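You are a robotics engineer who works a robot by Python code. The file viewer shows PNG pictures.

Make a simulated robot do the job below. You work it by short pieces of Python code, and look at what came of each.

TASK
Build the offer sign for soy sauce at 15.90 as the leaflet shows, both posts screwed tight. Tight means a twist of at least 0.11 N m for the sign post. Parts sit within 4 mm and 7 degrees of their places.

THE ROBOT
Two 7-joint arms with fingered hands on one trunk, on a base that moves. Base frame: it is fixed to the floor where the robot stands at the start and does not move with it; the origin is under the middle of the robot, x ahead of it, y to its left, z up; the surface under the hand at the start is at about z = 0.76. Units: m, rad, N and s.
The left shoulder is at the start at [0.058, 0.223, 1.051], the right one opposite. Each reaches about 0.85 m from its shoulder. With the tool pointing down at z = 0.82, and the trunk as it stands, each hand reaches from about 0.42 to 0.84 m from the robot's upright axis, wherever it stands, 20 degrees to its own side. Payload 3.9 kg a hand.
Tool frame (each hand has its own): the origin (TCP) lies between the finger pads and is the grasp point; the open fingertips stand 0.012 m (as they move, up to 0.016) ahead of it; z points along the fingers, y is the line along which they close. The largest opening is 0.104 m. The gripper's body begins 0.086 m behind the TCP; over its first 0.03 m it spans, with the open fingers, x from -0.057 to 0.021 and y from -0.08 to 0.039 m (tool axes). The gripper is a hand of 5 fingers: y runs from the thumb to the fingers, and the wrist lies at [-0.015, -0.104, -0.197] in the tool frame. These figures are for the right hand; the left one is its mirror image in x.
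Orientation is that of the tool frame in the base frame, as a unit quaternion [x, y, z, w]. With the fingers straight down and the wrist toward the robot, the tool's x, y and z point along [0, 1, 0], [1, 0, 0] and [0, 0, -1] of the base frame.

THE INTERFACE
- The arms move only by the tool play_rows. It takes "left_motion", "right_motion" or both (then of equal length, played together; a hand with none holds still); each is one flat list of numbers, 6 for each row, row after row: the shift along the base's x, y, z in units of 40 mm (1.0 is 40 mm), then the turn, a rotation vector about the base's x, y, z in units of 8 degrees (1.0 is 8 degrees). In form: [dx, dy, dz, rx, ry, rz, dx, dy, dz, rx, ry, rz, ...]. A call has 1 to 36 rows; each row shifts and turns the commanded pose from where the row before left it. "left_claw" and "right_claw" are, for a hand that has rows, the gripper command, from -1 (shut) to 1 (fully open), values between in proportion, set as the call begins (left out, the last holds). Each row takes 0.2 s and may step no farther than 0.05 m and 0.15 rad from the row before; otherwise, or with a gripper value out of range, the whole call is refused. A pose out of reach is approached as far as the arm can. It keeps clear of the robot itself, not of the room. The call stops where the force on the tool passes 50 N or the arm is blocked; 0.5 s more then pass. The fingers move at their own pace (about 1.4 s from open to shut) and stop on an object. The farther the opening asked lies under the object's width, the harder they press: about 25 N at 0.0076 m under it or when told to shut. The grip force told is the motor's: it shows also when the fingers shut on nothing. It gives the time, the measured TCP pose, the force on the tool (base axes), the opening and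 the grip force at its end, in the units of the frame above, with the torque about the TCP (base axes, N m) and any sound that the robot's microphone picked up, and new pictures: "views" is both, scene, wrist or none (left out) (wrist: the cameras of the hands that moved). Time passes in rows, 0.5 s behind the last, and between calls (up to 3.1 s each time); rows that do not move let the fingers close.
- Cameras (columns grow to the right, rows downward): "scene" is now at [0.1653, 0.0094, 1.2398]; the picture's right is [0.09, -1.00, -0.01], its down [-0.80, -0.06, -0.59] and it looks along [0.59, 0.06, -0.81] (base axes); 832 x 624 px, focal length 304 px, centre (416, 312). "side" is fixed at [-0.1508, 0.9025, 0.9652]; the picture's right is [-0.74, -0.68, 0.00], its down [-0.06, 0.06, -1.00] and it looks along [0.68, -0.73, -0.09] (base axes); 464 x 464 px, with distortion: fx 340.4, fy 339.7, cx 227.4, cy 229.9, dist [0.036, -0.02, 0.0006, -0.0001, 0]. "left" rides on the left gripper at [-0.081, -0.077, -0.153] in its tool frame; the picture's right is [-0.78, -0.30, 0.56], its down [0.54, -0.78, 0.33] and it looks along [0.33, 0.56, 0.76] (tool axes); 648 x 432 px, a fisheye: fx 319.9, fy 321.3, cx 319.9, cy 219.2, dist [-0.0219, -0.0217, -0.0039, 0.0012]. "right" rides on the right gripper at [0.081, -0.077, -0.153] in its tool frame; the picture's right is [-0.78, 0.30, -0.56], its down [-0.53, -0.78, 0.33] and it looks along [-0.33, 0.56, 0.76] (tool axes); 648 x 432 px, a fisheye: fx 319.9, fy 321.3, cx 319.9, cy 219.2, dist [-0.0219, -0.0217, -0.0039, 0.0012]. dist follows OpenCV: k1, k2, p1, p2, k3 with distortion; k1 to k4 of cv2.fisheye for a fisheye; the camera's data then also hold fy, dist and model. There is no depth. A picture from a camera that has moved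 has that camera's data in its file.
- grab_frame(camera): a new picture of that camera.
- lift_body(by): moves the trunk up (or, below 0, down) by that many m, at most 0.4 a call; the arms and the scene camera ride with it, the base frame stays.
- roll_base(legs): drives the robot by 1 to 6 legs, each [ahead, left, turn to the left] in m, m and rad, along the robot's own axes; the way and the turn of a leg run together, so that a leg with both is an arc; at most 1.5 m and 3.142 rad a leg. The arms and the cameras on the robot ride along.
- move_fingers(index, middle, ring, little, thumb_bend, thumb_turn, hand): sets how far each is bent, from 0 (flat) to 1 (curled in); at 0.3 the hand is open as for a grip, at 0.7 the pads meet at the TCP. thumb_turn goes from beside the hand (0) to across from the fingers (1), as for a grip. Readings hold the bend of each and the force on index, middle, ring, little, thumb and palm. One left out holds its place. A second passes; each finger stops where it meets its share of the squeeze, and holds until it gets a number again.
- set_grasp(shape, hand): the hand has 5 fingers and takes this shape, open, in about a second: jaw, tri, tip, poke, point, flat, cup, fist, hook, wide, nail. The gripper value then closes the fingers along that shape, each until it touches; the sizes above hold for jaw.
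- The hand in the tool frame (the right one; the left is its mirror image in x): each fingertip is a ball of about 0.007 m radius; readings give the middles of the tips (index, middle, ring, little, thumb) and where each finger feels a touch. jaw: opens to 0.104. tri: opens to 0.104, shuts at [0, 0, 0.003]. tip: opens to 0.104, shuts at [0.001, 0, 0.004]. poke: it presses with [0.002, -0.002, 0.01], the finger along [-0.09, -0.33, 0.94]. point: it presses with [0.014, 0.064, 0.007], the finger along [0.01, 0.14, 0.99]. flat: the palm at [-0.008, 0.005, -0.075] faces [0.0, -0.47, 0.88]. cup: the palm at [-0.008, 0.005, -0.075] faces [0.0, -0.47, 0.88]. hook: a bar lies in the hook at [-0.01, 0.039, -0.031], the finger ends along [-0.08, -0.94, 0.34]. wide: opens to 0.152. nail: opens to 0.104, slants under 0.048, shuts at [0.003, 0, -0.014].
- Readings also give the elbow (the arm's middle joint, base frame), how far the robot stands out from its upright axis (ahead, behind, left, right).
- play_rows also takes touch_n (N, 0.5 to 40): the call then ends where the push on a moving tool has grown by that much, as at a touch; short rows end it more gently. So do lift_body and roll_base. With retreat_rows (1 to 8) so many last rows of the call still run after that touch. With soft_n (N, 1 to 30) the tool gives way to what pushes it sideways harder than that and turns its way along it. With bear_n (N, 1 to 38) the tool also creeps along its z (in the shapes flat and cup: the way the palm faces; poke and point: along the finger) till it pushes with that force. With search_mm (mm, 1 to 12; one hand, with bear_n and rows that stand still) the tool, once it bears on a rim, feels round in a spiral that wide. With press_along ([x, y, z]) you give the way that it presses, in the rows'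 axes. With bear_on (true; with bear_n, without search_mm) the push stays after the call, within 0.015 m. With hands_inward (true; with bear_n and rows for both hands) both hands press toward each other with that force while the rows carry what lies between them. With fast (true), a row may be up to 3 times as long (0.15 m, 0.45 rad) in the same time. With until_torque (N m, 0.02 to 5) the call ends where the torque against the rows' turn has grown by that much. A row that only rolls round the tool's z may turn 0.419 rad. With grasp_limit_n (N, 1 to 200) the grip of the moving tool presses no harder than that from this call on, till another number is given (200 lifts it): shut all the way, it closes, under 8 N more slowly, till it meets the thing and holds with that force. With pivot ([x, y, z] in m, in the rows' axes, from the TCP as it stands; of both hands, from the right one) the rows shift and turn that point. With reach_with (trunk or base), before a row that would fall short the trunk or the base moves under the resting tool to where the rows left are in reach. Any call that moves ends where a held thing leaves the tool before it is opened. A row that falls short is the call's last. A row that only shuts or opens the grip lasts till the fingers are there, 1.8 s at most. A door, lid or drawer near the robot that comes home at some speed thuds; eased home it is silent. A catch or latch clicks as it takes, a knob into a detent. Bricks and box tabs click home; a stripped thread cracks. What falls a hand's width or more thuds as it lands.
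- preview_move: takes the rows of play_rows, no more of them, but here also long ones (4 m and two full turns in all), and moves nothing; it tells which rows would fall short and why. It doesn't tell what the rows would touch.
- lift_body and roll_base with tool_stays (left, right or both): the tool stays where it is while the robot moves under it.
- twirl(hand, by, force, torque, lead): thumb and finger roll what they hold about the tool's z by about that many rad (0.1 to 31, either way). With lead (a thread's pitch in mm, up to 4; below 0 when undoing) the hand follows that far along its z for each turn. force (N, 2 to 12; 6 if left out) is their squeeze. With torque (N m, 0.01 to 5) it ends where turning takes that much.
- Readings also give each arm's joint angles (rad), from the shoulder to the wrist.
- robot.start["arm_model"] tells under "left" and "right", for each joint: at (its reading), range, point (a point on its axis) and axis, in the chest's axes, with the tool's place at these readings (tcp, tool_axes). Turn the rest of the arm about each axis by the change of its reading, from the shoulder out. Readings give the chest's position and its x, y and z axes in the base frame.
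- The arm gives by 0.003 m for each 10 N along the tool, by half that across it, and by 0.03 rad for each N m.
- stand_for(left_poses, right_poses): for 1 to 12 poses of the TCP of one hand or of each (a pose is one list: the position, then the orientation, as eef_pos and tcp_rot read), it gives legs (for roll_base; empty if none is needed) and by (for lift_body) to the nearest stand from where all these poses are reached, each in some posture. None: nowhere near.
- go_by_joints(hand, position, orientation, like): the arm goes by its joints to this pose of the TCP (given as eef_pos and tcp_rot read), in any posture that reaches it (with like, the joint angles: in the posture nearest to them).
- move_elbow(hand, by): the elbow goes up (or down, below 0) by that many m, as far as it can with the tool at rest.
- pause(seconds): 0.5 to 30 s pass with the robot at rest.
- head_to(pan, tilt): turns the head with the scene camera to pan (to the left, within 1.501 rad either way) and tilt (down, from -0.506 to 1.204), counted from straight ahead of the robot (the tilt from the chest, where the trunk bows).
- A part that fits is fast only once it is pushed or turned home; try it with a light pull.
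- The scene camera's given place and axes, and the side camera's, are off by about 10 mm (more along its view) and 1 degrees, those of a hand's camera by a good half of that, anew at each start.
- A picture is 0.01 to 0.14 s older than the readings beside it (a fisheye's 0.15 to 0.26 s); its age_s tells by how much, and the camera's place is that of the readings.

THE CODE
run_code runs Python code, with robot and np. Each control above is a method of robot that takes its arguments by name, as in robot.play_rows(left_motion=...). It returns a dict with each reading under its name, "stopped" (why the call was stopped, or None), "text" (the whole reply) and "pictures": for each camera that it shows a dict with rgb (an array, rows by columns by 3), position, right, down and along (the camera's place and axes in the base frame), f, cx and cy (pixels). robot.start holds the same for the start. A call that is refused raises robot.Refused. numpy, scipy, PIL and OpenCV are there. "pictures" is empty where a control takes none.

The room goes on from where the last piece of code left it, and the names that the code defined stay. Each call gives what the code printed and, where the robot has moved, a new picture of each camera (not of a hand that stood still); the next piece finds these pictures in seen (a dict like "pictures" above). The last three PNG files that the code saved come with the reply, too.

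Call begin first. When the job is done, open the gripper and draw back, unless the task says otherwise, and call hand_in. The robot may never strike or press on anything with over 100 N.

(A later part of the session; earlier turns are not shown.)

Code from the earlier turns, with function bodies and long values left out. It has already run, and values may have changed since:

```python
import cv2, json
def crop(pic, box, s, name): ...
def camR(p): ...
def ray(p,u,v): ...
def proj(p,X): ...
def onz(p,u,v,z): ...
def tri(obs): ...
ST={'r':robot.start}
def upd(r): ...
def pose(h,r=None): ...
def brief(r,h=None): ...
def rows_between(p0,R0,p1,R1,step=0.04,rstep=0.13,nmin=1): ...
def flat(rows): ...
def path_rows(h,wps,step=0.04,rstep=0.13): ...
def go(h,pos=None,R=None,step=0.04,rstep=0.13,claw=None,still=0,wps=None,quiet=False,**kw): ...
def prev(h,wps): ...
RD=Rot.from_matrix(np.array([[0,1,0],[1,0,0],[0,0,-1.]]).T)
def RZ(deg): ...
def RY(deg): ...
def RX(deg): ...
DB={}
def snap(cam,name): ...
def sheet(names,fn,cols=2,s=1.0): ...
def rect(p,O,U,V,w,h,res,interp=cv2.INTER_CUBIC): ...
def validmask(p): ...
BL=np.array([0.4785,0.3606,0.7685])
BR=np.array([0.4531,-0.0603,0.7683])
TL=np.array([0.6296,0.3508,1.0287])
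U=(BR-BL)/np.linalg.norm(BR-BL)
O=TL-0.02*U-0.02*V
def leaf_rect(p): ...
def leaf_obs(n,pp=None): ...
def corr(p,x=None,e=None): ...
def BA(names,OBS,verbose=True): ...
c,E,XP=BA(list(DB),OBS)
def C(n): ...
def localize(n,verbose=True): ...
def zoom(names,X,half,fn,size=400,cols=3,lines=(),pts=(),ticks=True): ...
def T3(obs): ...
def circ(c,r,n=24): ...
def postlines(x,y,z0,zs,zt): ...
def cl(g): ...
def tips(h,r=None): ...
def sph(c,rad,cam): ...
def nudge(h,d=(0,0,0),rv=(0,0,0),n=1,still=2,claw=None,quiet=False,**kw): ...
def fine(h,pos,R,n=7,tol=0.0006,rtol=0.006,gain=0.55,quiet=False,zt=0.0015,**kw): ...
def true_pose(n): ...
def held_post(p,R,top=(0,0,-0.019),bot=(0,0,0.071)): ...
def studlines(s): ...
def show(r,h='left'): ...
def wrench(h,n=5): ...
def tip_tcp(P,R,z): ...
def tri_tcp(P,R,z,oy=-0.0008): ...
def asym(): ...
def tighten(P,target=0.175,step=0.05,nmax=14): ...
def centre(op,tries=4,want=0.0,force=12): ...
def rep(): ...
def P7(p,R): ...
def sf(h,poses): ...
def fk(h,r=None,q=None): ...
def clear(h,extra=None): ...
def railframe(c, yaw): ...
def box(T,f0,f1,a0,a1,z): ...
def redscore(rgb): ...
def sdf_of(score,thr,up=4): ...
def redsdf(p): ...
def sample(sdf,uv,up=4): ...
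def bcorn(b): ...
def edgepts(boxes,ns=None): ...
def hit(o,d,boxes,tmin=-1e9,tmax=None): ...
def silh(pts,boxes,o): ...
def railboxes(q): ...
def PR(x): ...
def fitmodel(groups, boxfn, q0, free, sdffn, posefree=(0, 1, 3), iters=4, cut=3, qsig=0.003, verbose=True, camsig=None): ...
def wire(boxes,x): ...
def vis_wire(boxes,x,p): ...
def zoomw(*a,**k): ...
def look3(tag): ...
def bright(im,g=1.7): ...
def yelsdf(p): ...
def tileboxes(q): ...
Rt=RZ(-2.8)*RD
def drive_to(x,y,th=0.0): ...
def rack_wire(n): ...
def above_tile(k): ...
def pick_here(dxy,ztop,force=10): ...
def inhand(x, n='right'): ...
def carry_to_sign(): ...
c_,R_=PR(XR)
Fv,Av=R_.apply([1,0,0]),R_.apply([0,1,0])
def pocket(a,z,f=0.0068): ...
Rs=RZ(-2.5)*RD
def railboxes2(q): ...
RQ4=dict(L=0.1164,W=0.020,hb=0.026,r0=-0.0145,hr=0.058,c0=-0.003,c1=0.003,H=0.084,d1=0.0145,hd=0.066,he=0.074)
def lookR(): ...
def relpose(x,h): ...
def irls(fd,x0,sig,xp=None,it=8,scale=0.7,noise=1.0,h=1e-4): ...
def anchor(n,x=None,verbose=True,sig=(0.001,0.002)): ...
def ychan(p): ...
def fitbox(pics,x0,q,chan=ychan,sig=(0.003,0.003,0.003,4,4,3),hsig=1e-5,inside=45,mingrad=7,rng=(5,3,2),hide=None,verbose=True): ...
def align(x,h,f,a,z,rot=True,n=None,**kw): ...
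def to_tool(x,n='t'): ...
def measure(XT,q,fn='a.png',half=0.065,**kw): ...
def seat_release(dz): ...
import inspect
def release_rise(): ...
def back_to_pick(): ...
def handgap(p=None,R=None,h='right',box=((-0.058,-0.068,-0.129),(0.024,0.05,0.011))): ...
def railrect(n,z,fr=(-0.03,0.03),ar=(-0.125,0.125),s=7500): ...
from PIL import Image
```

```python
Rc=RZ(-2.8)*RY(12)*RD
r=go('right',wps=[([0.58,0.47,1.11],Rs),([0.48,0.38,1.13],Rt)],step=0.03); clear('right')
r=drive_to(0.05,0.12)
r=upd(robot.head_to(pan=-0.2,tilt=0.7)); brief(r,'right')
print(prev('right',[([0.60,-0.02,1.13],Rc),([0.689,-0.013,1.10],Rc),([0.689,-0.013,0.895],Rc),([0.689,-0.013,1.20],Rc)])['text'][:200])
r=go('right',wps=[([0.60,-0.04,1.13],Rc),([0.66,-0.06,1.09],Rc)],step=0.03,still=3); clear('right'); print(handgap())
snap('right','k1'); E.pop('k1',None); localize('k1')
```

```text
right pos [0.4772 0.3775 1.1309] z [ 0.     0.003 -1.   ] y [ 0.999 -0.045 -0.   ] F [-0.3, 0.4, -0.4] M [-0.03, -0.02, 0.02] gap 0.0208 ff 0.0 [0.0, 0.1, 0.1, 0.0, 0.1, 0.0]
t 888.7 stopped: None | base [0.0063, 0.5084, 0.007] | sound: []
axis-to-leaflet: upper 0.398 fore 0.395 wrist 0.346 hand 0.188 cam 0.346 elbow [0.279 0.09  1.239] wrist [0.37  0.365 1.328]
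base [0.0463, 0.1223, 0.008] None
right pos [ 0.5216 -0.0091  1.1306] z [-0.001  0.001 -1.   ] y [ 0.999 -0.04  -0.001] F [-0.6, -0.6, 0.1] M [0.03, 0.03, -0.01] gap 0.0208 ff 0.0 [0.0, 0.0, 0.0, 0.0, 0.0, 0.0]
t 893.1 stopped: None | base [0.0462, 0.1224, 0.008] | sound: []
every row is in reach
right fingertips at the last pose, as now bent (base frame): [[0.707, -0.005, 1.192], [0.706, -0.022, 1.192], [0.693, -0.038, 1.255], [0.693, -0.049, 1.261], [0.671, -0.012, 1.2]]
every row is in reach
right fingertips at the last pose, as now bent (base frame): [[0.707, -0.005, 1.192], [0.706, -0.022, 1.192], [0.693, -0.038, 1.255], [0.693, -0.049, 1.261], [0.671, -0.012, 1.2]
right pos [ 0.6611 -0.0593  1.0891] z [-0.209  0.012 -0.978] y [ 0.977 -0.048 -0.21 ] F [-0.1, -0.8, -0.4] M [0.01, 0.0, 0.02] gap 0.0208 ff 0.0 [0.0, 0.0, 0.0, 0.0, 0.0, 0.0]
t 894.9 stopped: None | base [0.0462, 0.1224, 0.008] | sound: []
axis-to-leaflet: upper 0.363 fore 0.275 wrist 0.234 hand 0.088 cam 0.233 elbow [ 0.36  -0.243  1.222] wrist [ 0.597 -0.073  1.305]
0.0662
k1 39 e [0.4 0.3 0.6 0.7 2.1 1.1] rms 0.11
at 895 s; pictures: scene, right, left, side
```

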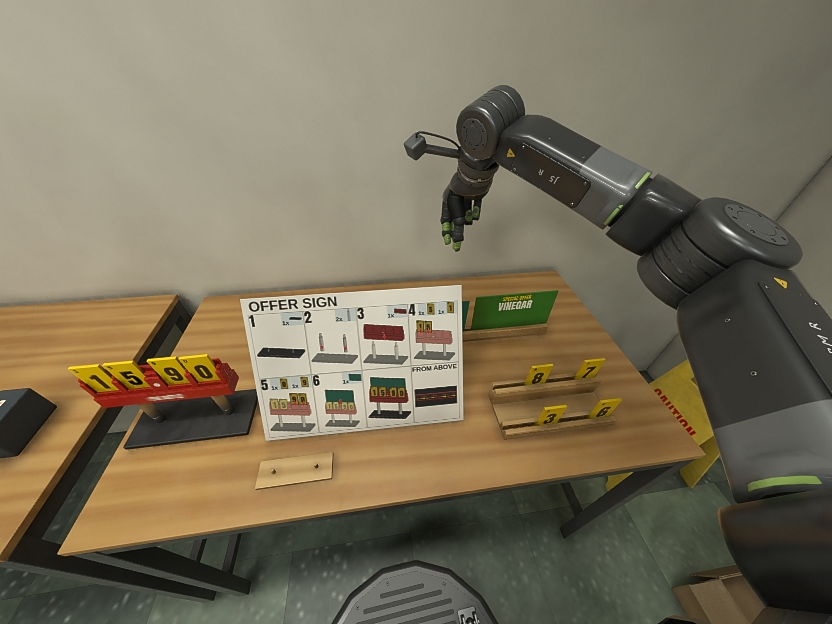

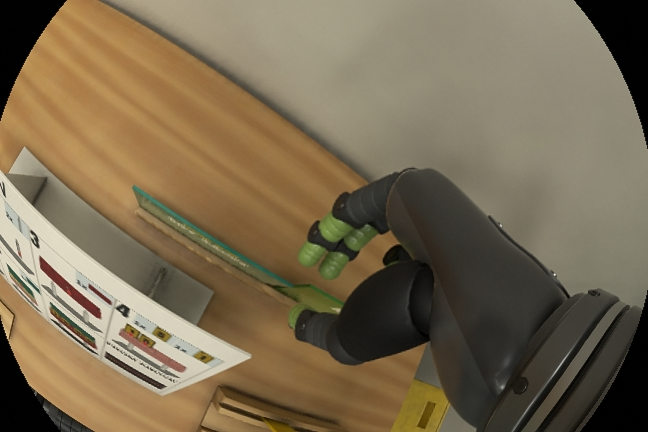

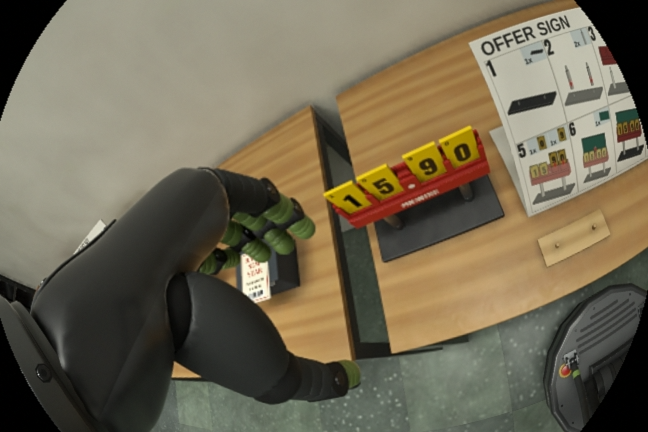

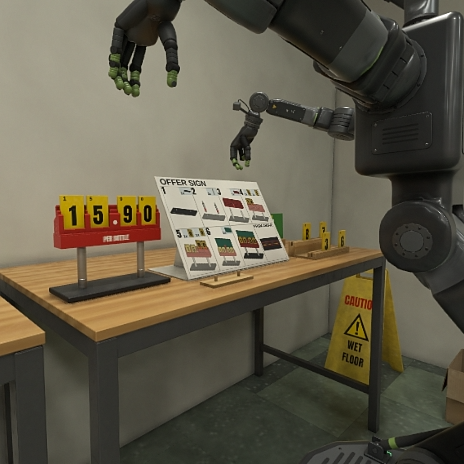

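```python
V={'k2':([0.77,-0.14,1.06],RZ(-2.8)*RY(12)*RD),'k3':([0.70,-0.17,1.04],RZ(-2.8)*RY(0)*RD),'k4':([0.70,-0.20,1.0],RZ(30)*RD)}
for n,(p,R) in V.items():
    t=prev('right',[(p,R)])['text']
    if not t.startswith('every'): print(n,t); continue
    r=go('right',p,R,step=0.025,still=3,quiet=True); clear('right'); print(handgap(),r['stopped'])
    snap('right',n); E.pop(n,None); localize(n)
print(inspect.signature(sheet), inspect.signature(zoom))
Image.fromarray(np.vstack([np.hstack([DB['k1']['rgb'],DB['k2']['rgb']]),np.hstack([DB['k3']['rgb'],DB['k4']['rgb']])])).resize((1944,1296),Image.BICUBIC).save('a.png')
```

```text
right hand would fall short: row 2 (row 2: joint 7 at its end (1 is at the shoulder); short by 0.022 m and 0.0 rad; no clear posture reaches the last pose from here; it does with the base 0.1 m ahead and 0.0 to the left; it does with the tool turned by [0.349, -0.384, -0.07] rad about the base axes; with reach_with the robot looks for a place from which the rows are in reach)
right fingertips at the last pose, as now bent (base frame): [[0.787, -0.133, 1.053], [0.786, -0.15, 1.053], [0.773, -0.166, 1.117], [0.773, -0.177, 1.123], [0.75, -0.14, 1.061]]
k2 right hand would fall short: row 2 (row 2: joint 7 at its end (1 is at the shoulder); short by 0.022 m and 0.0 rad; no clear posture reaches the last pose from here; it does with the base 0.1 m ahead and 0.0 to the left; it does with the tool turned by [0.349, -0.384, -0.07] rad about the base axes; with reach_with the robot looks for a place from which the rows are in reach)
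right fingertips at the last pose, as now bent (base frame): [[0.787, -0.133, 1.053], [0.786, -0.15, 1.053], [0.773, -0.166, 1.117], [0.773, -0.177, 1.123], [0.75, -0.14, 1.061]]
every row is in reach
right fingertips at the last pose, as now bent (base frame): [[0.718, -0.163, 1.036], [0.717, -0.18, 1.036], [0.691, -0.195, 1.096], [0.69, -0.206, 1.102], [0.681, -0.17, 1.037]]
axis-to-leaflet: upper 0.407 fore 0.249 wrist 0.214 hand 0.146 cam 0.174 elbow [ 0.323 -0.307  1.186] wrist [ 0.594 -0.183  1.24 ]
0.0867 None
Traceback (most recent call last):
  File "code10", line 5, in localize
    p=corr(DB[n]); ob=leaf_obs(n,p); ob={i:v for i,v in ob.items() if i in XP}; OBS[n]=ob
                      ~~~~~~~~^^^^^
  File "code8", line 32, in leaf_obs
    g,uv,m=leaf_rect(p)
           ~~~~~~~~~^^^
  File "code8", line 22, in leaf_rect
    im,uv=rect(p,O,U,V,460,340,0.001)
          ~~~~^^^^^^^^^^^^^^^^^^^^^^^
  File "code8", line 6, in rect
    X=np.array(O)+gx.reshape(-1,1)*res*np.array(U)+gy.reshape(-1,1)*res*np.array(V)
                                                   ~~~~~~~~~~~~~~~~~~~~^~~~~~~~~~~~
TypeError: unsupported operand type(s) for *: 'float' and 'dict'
at 897 s; pictures: scene, right, side
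```

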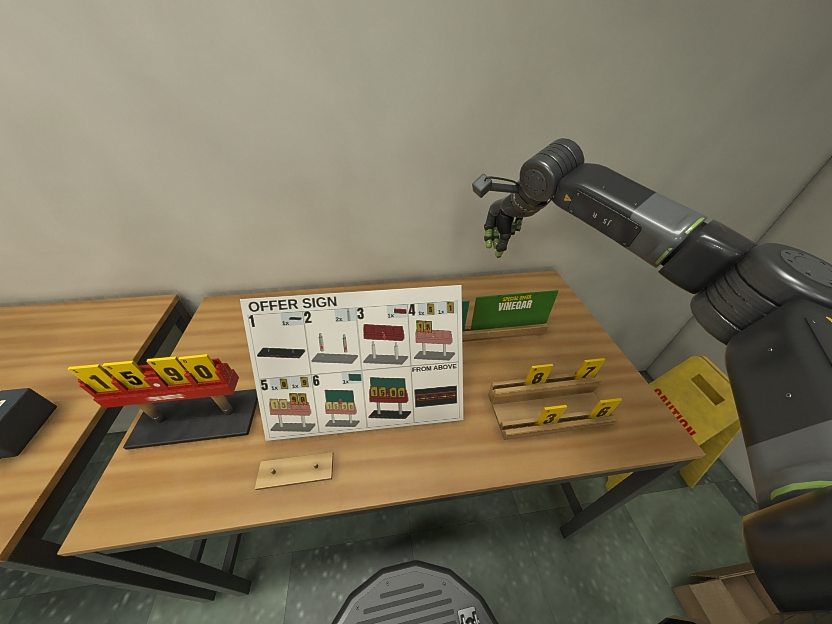

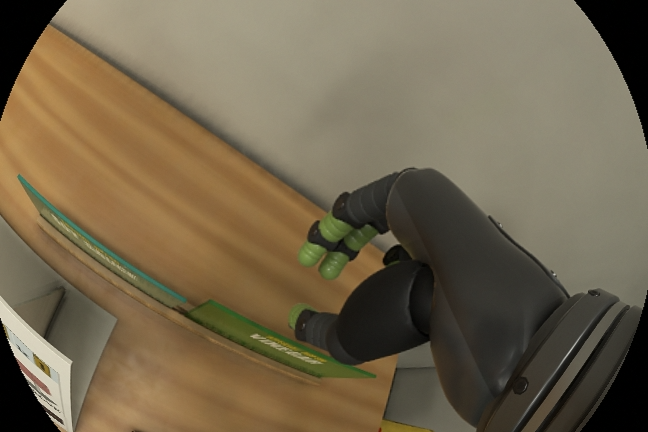

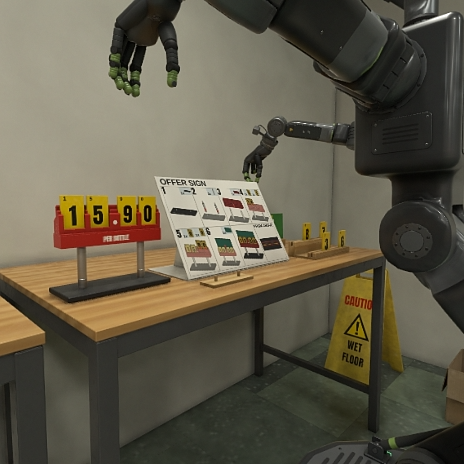

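```python
import linecache
VIEWS=V
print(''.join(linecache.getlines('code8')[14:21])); print(TL,BL,BR)
V=BL-TL; V=V-U*(V@U); V/=np.linalg.norm(V); print(V, TL-O, (TL-O)@U,(TL-O)@V,(TL-O)@np.cross(U,V))
E.pop('k1',None); localize('k1'); E.pop('k3',None); localize('k3')
n='k4'; p,R=VIEWS[n]
t=prev('right',[(p,R)])['text']
if t.startswith('every'):
    r=go('right',p,R,step=0.025,still=3,quiet=True); clear('right'); print(handgap(),r['stopped'])
    snap('right',n); E.pop(n,None); localize(n)
```

```text
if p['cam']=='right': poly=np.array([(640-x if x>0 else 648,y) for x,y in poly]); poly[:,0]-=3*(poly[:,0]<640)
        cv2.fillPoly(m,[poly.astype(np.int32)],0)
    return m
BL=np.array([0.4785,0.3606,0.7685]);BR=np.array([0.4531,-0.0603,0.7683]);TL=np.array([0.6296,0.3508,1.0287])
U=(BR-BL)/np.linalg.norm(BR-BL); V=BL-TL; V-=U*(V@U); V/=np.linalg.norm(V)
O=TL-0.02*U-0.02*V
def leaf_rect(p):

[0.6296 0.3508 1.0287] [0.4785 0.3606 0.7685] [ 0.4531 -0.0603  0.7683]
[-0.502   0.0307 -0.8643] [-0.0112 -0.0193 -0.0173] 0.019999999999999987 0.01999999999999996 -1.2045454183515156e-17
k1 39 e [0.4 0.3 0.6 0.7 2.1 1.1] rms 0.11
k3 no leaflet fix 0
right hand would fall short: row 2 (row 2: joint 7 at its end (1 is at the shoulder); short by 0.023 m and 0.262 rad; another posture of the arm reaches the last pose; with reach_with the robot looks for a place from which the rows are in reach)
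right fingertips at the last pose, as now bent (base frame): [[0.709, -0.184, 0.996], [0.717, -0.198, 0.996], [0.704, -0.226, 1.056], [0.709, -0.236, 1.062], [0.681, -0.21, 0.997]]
at 897 s; pictures: scene, side
```

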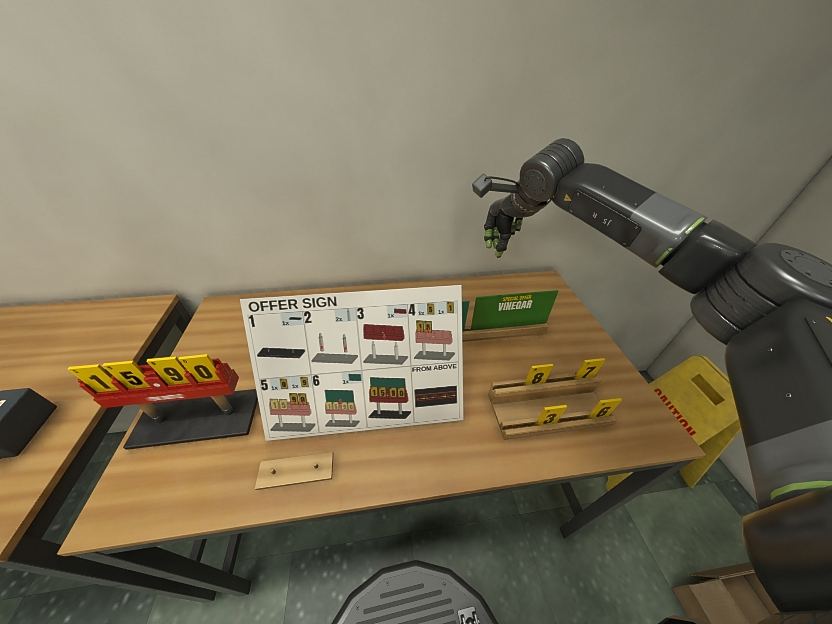

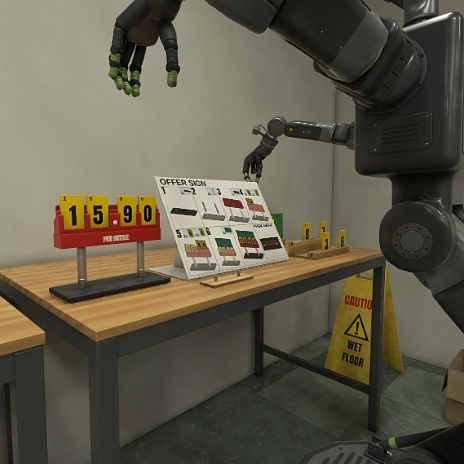

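```python
am=robot.start['arm_model']['right']
print([ (j['range']) for j in (am['joints'] if 'joints' in am else [v for v in am.values() if isinstance(v,dict) and 'range' in v])] if isinstance(am,dict) else am)
print([k_ for k_ in ST['r'] if 'joint' in k_])
VIEWS={'k4':([0.63,-0.19,1.02],RZ(-2.8)*RD),'k4b':([0.66,-0.12,1.10],Rc),'k5':([0.689,-0.013,1.08],Rc)}
for n,(p,R) in VIEWS.items():
    t=prev('right',[(p,R)])['text']
    if not t.startswith('every'): break
    r=go('right',p,R,step=0.025,still=3,quiet=True); clear('right'); print(handgap(),r['stopped'],[r[k_] for k_ in r if 'right_joint' in k_])
    snap('right',n); E.pop(n,None); localize(n)
CQ={'w':0.11,'t':0.0015,'h':0.133}; XC=np.array([0.6893,-0.0135,0.9033,177.2,0,0])
zoomw(['k1','k3','k4','k5'],XC[:3]-[0,0,0.04],0.16,'a.png',[(tileboxes(CQ),XC)],size=900,cols=2)
```

```text
[]
['left_joint angles', 'right_joint angles', "right joints allow a turn about the tool's z of"]
every row is in reach
right fingertips at the last pose, as now bent (base frame): [[0.646, -0.182, 1.016], [0.645, -0.199, 1.016], [0.619, -0.215, 1.076], [0.618, -0.226, 1.082], [0.609, -0.189, 1.017]]
axis-to-leaflet: upper 0.473 fore 0.254 wrist 0.212 hand 0.130 cam 0.164 elbow [ 0.266 -0.361  1.174] wrist [ 0.52  -0.201  1.217]
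0.1027 None [[1.559, 0.986, -1.388, 1.609, -2.005, 1.213, -2.419]]
k4 6 e [-0.2  0.1 -1.1  0.2 -2.5 -0.1] rms 0.06
every row is in reach
right fingertips at the last pose, as now bent (base frame): [[0.677, -0.112, 1.092], [0.676, -0.129, 1.092], [0.663, -0.145, 1.156], [0.663, -0.156, 1.162], [0.64, -0.119, 1.101]]
axis-to-leaflet: upper 0.391 fore 0.297 wrist 0.254 hand 0.111 cam 0.244 elbow [ 0.342 -0.273  1.222] wrist [ 0.595 -0.134  1.315]
0.083 None [[1.745, 0.623, -1.363, 1.175, -1.824, 1.522, -2.555]]
k4b 29 e [ 1.3  1.4  0.5 -0.1 -0.8  0.4] rms 0.1
every row is in reach
right fingertips at the last pose, as now bent (base frame): [[0.707, -0.004, 1.073], [0.706, -0.021, 1.073], [0.693, -0.037, 1.137], [0.693, -0.048, 1.143], [0.671, -0.011, 1.081]]
axis-to-leaflet: upper 0.325 fore 0.258 wrist 0.229 hand 0.102 cam 0.228 elbow [ 0.381 -0.187  1.224] wrist [ 0.627 -0.026  1.297]
0.064 None [[1.733, 0.339, -1.398, 0.97, -1.868, 1.477, -2.466]]
k5 40 e [-0.3  2.7 -0.6 -2.7  1.8  0.3] rms 0.15
at 902 s; pictures: scene, right, side, a.png
```

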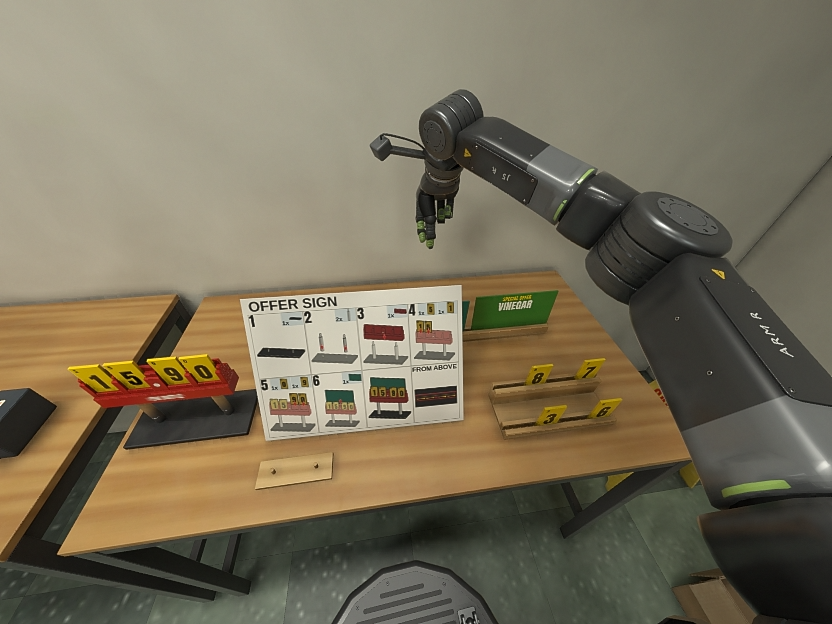

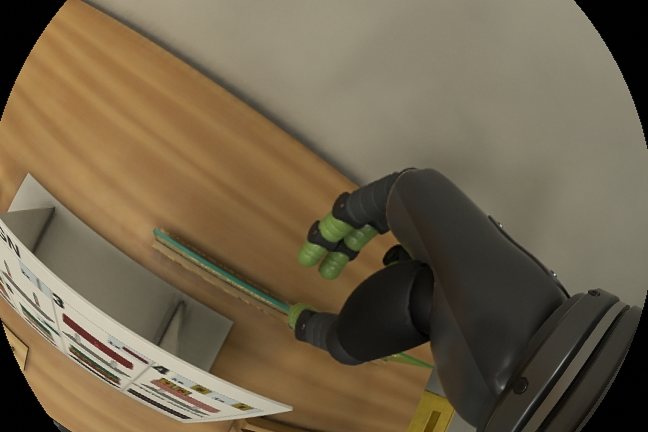

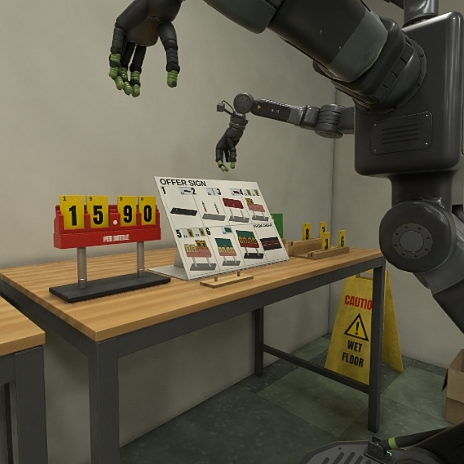

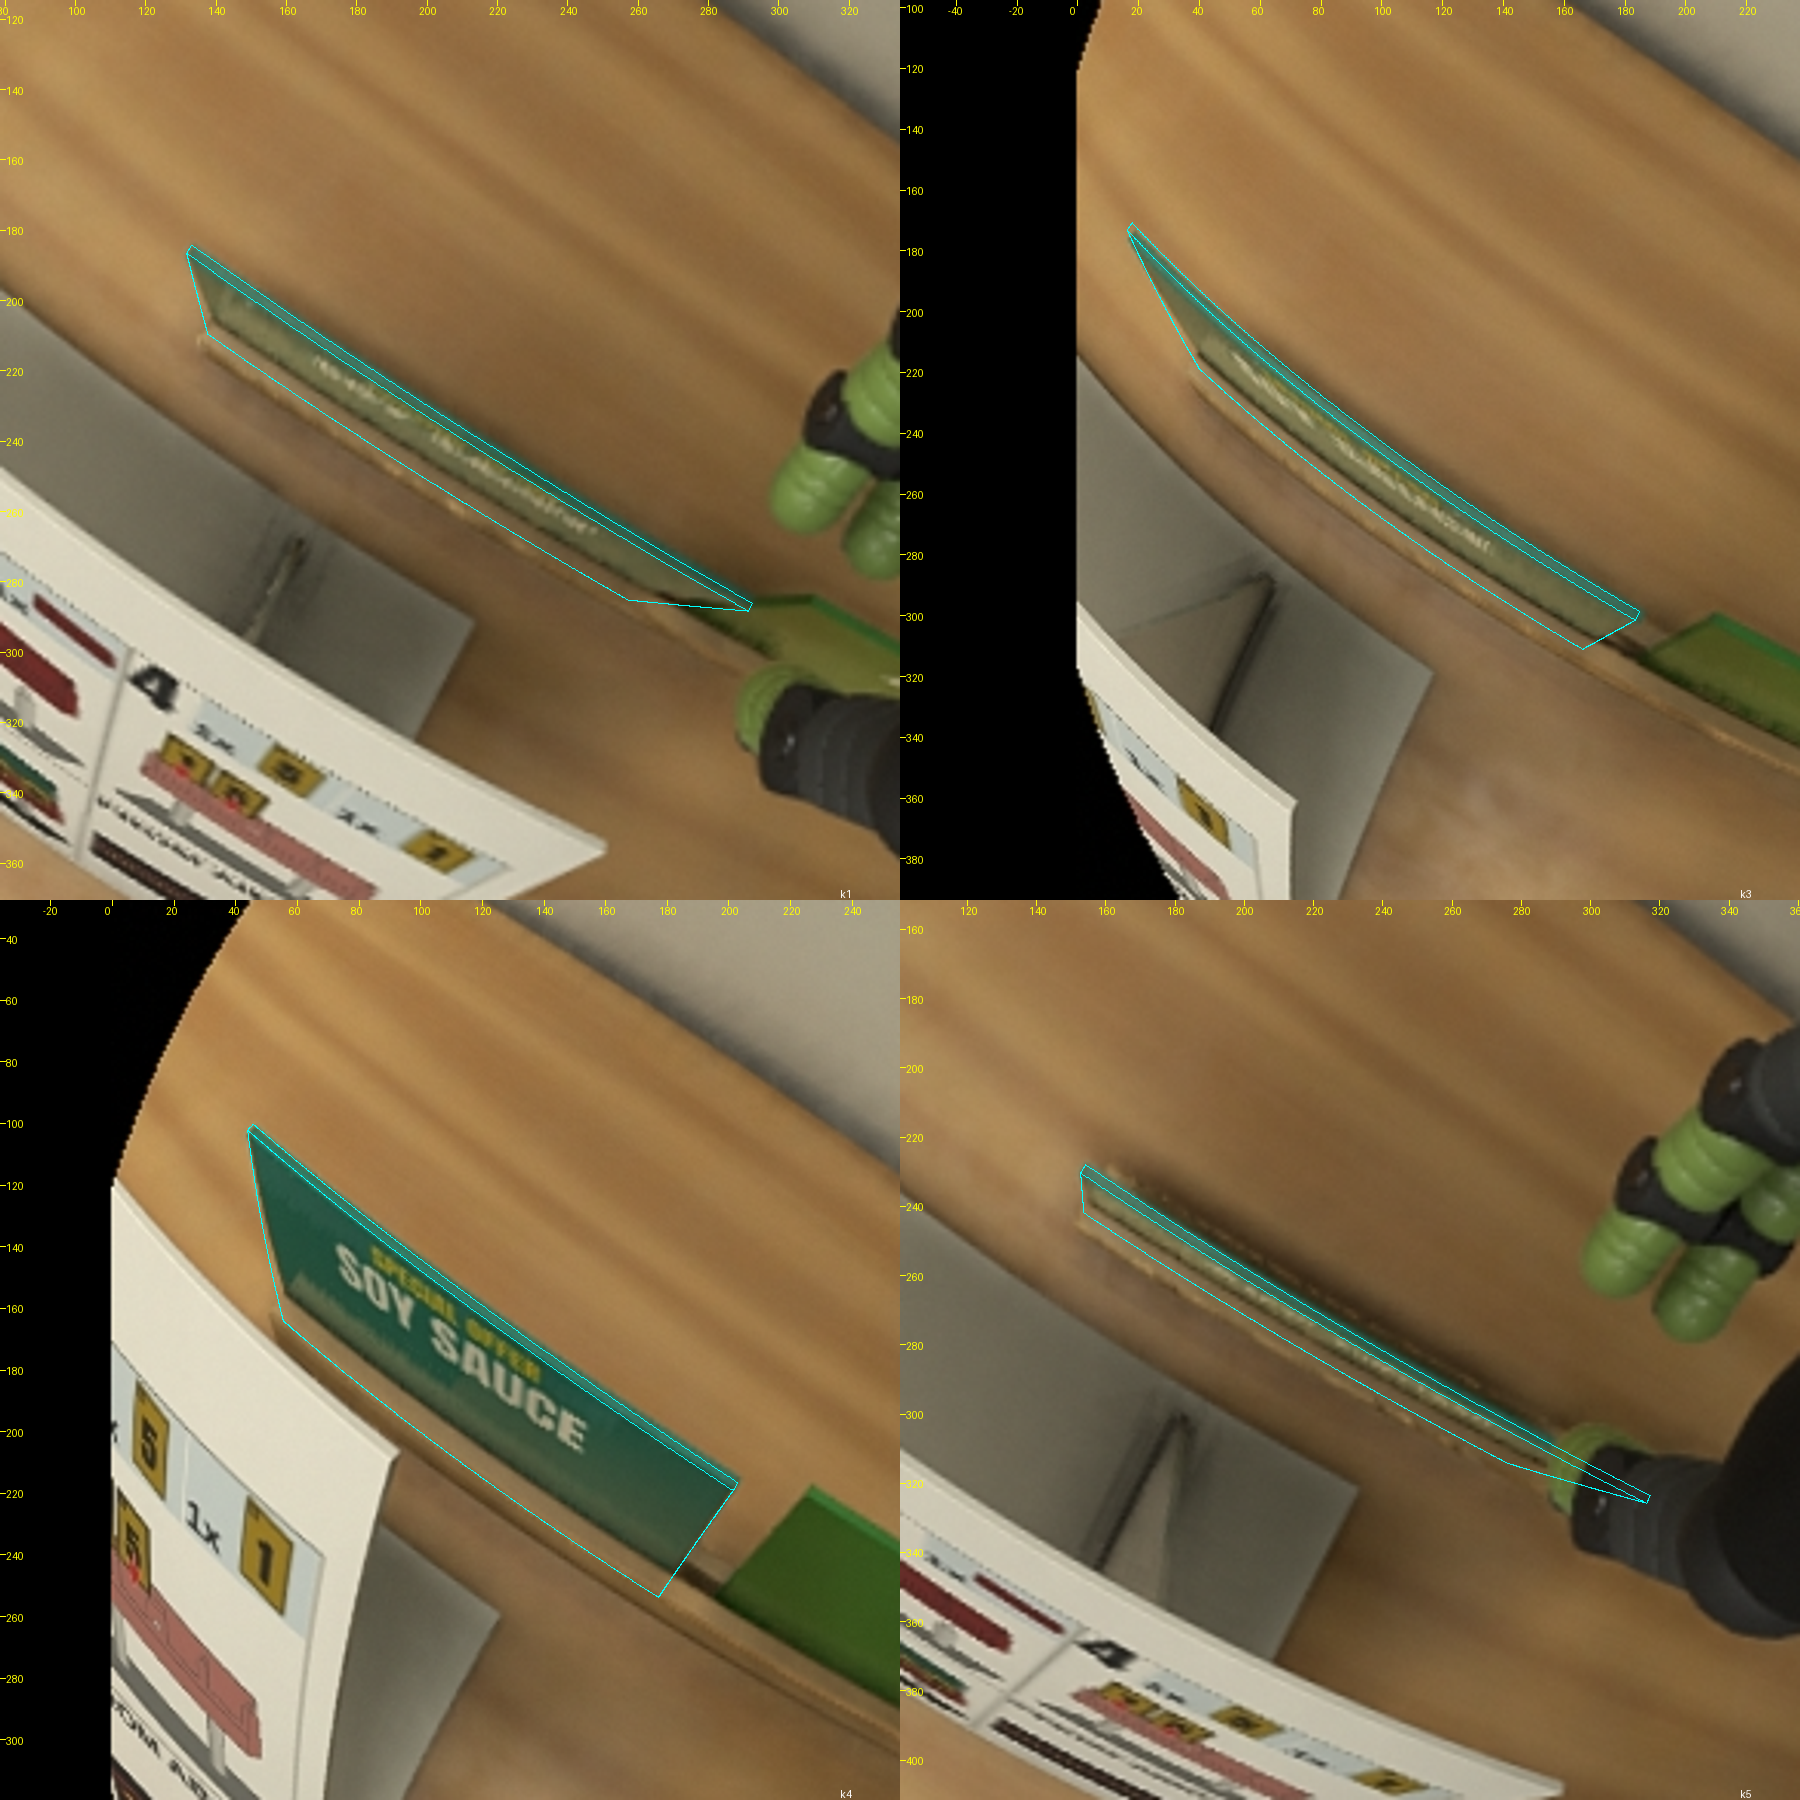

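```python
print(T3([('k1',250.5,356),('k3',72,361),('k4',93,206),('k5',292.5,408)]))
print(am.keys() if isinstance(am,dict) else type(am))
r=go('right',[0.689,-0.0135,0.97],Rc,step=0.008,still=3,touch_n=2,claw=cl(0.026)); clear('right'); print(handgap(),r['right_joint angles'])
snap('right','k6'); E.pop('k6',None); localize('k6'); snap('scene','k6s'); snap('side','k6d')
zoomw(['k6s','k6d'],np.array([0.64,0.0,1.05]),0.16,'a.png',[],size=800,cols=2)
```

```text
[ 0.6024 -0.064   1.0241] miss mm [0.8 0.9 0.8 0.2]
[ 0.6024 -0.064   1.0241]
dict_keys(['at', 'range', 'point', 'axis', 'slides', 'tcp', 'tool_axes'])
right pos [ 0.6875 -0.014   0.9689] z [-0.208  0.008 -0.978] y [ 0.977 -0.045 -0.208] F [0.1, -0.5, 0.4] M [0.01, 0.01, -0.02] gap 0.0242 ff 0.0 [0.1, 0.0, 0.0, 0.0, 0.1, 0.1]
t 907.2 stopped: None | base [0.0463, 0.1224, 0.008] | sound: []
axis-to-leaflet: upper 0.302 fore 0.160 wrist 0.120 hand 0.067 cam 0.118 elbow [ 0.379 -0.203  1.168] wrist [ 0.626 -0.028  1.184]
0.0217 [1.559, 0.391, -1.463, 1.072, -1.95, 1.307, -2.375]
k6 no leaflet fix 0
at 907 s; pictures: scene, right, side, a.png
```

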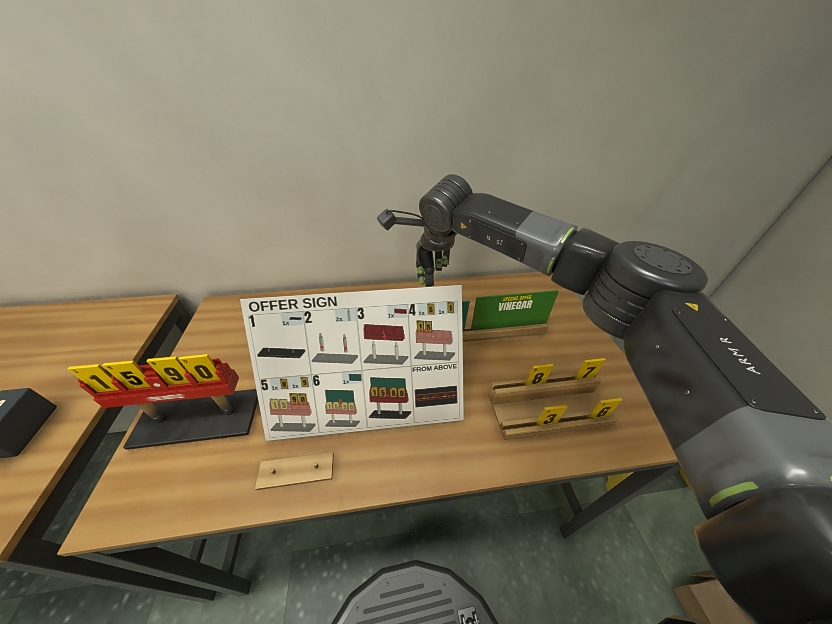

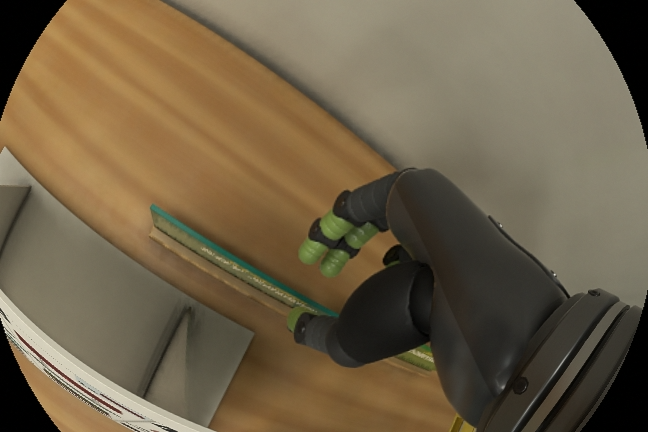

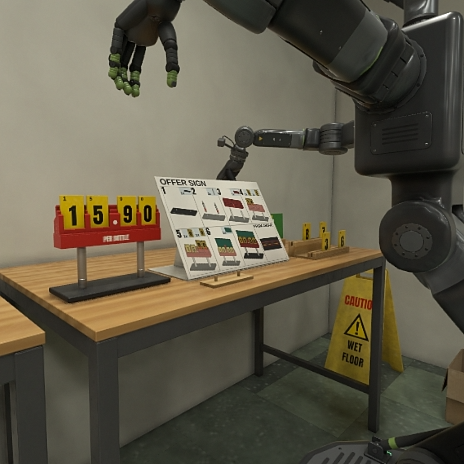

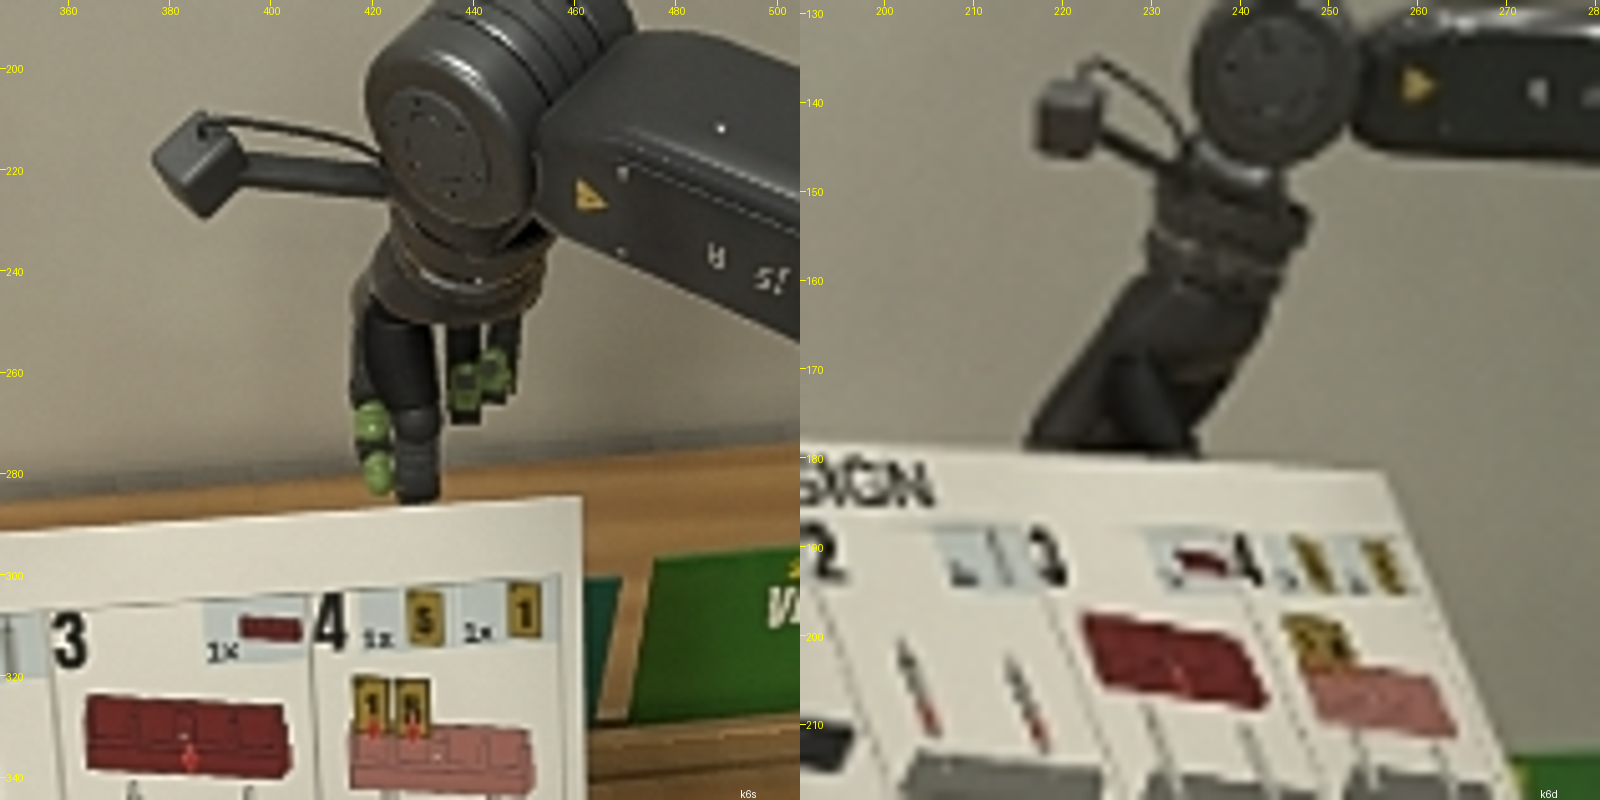

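```python
print(am['range'])
J=fk('right'); p,R=pose('right')
print([R.inv().apply(j-p).round(4) for j in J[4:]])
ax=np.array(am['tool_axes'])@np.array(am['axis'][6]); print('axis7 in tool',ax.round(3))
W0=R.inv().apply(J[5]-p); ax=ax*np.sign(ax[2])
def ring(d,r_,n=40):
    e1=np.array([1.,0,0]); e1-=ax*(ax@e1); e1/=np.linalg.norm(e1); e2=np.cross(ax,e1); t=np.linspace(0,2*np.pi,n)
    return W0+ax*d+r_*(np.cos(t)[:,None]*e1+np.sin(t)[:,None]*e2)
for n in ('k6s','k6d'):
    E.pop(n,None); localize(n)
ims=[]
for n,half in (('k6s',60),('k6d',38),('k6',200)):
    cam=C(n); s=400/half; c0=proj(cam,p+R.apply(W0+ax*0.06)) if n!='k6' else np.array([500,300.])
    M=np.array([[s,0,400-s*c0[0]],[0,s,400-s*c0[1]]]); im=cv2.warpAffine(np.ascontiguousarray(cam['rgb']),M,(800,800),flags=cv2.INTER_CUBIC); im=np.clip(255*(im/255.)**0.6,0,255).astype(np.uint8)
    for d,r_,col in ((0.05,0.03,(255,0,0)),(0.07,0.03,(0,255,0)),(0.09,0.03,(0,255,255))):
        uv=(proj(cam,p+R.apply(ring(d,r_)))-c0)*s+400; cv2.polylines(im,[uv.astype(np.int32)],False,col,1)
    ims.append(im)
Image.fromarray(np.hstack(ims)).resize((1980,660)).save('a.png')
```

```text
[[-1.15192, 2.96706], [-0.40143, 2.56563], [-2.56563, 2.56563], [0.03491, 2.51327], [-2.86234, 2.86234], [-2.00713, 2.00713], [-3.00197, 3.00197]]
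[array([-0.1538, -0.2516, -0.154 ]), array([-0.0168, -0.1047, -0.1979]), array([-0.0167, -0.0716, -0.154 ]), array([-0.0016,  0.0001, -0.0008])]
axis7 in tool [0.    0.602 0.799]
k6s 69 e [-0.8  0.   0.   0.3 -0.9  0. ] rms 0.05
k6d 64 e [ 0.3  0.1 -0.1 -0.  -0.2 -0.3] rms 0.08
at 907 s; pictures: a.png
```

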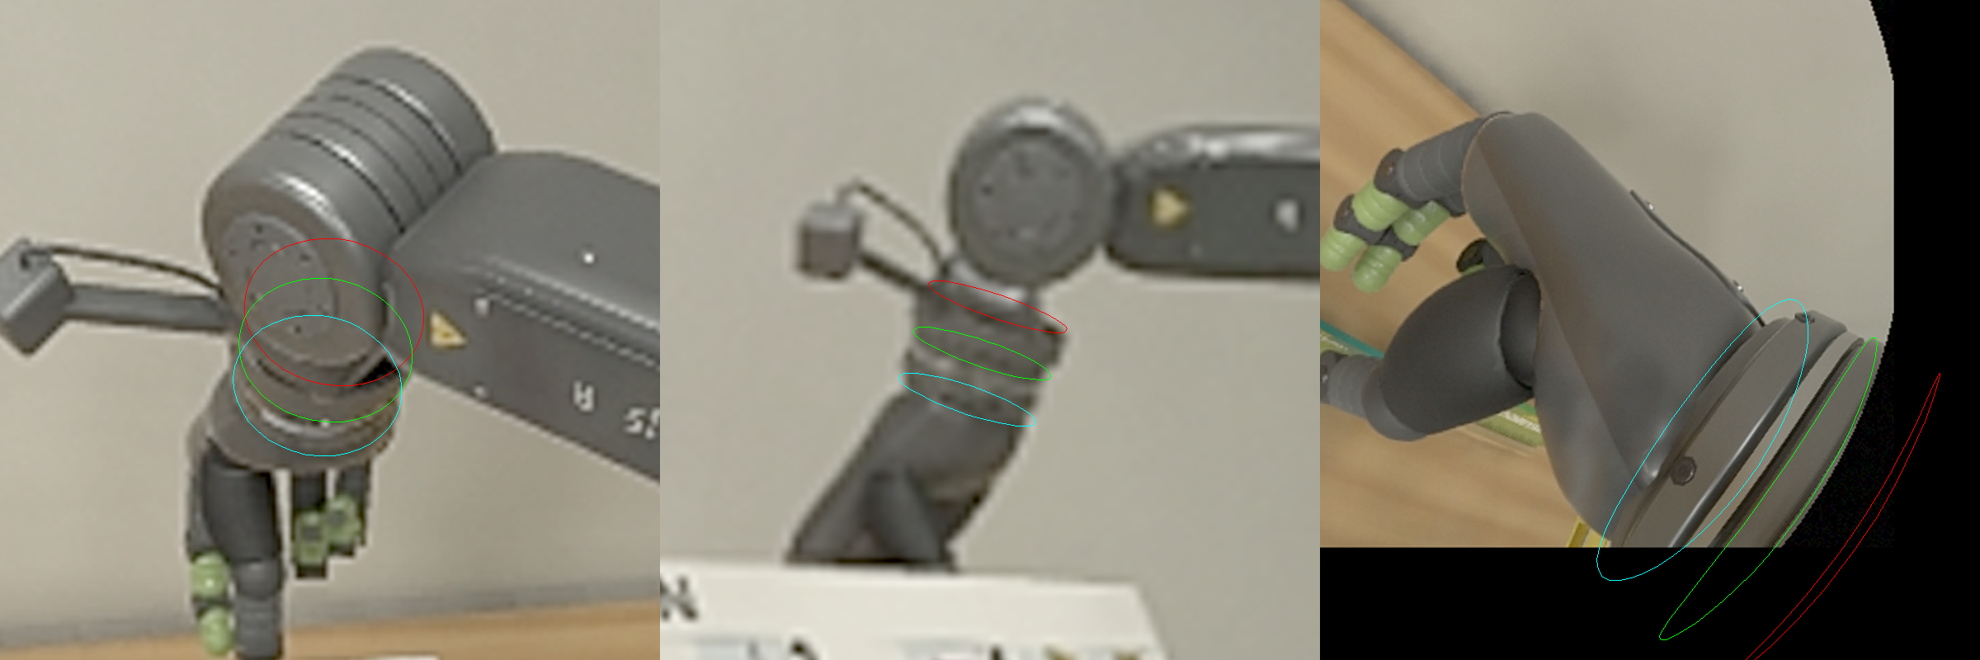

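```python
FL=np.vstack([ring(d,0.036) for d in np.arange(0.04,0.0951,0.005)])
def flgap(p=None,R=None):
    if p is None: p,R=pose('right')
    top=np.linspace([0.632,0.357,1.024],[0.6054,-0.064,1.024],200)
    return np.linalg.norm((p+R.apply(FL))[:,None]-top[None],axis=2).min().round(4)
print(flgap(np.array([0.691,-0.0135,0.894]),Rc))
r=go('right',[0.691,-0.0135,0.925],Rc,step=0.005,still=3,touch_n=2); clear('right'); print(flgap())
snap('right','t'); E.pop('t',None); snap('scene','t3'); snap('side','t2'); E.pop('t2',None); E.pop('t3',None)
zoomw(['t'],XC[:3]-[0,0,0.02],0.12,'a.png',[(tileboxes(CQ),XC)],size=1000,cols=1)
```

```text
0.0194
right pos [ 0.6912 -0.012   0.9245] z [-0.211  0.012 -0.977] y [ 0.976 -0.057 -0.211] F [-0.3, 0.0, 0.6] M [0.02, 0.01, -0.03] gap 0.0242 ff 0.0 [0.0, 0.0, 0.1, 0.0, 0.0, 0.0]
t 909.7 stopped: None | base [0.0463, 0.1224, 0.008] | sound: []
axis-to-leaflet: upper 0.289 fore 0.119 wrist 0.083 hand 0.061 cam 0.079 elbow [ 0.38  -0.196  1.148] wrist [ 0.629 -0.024  1.141]
0.0326
at 910 s; pictures: scene, right, side, a.png
```

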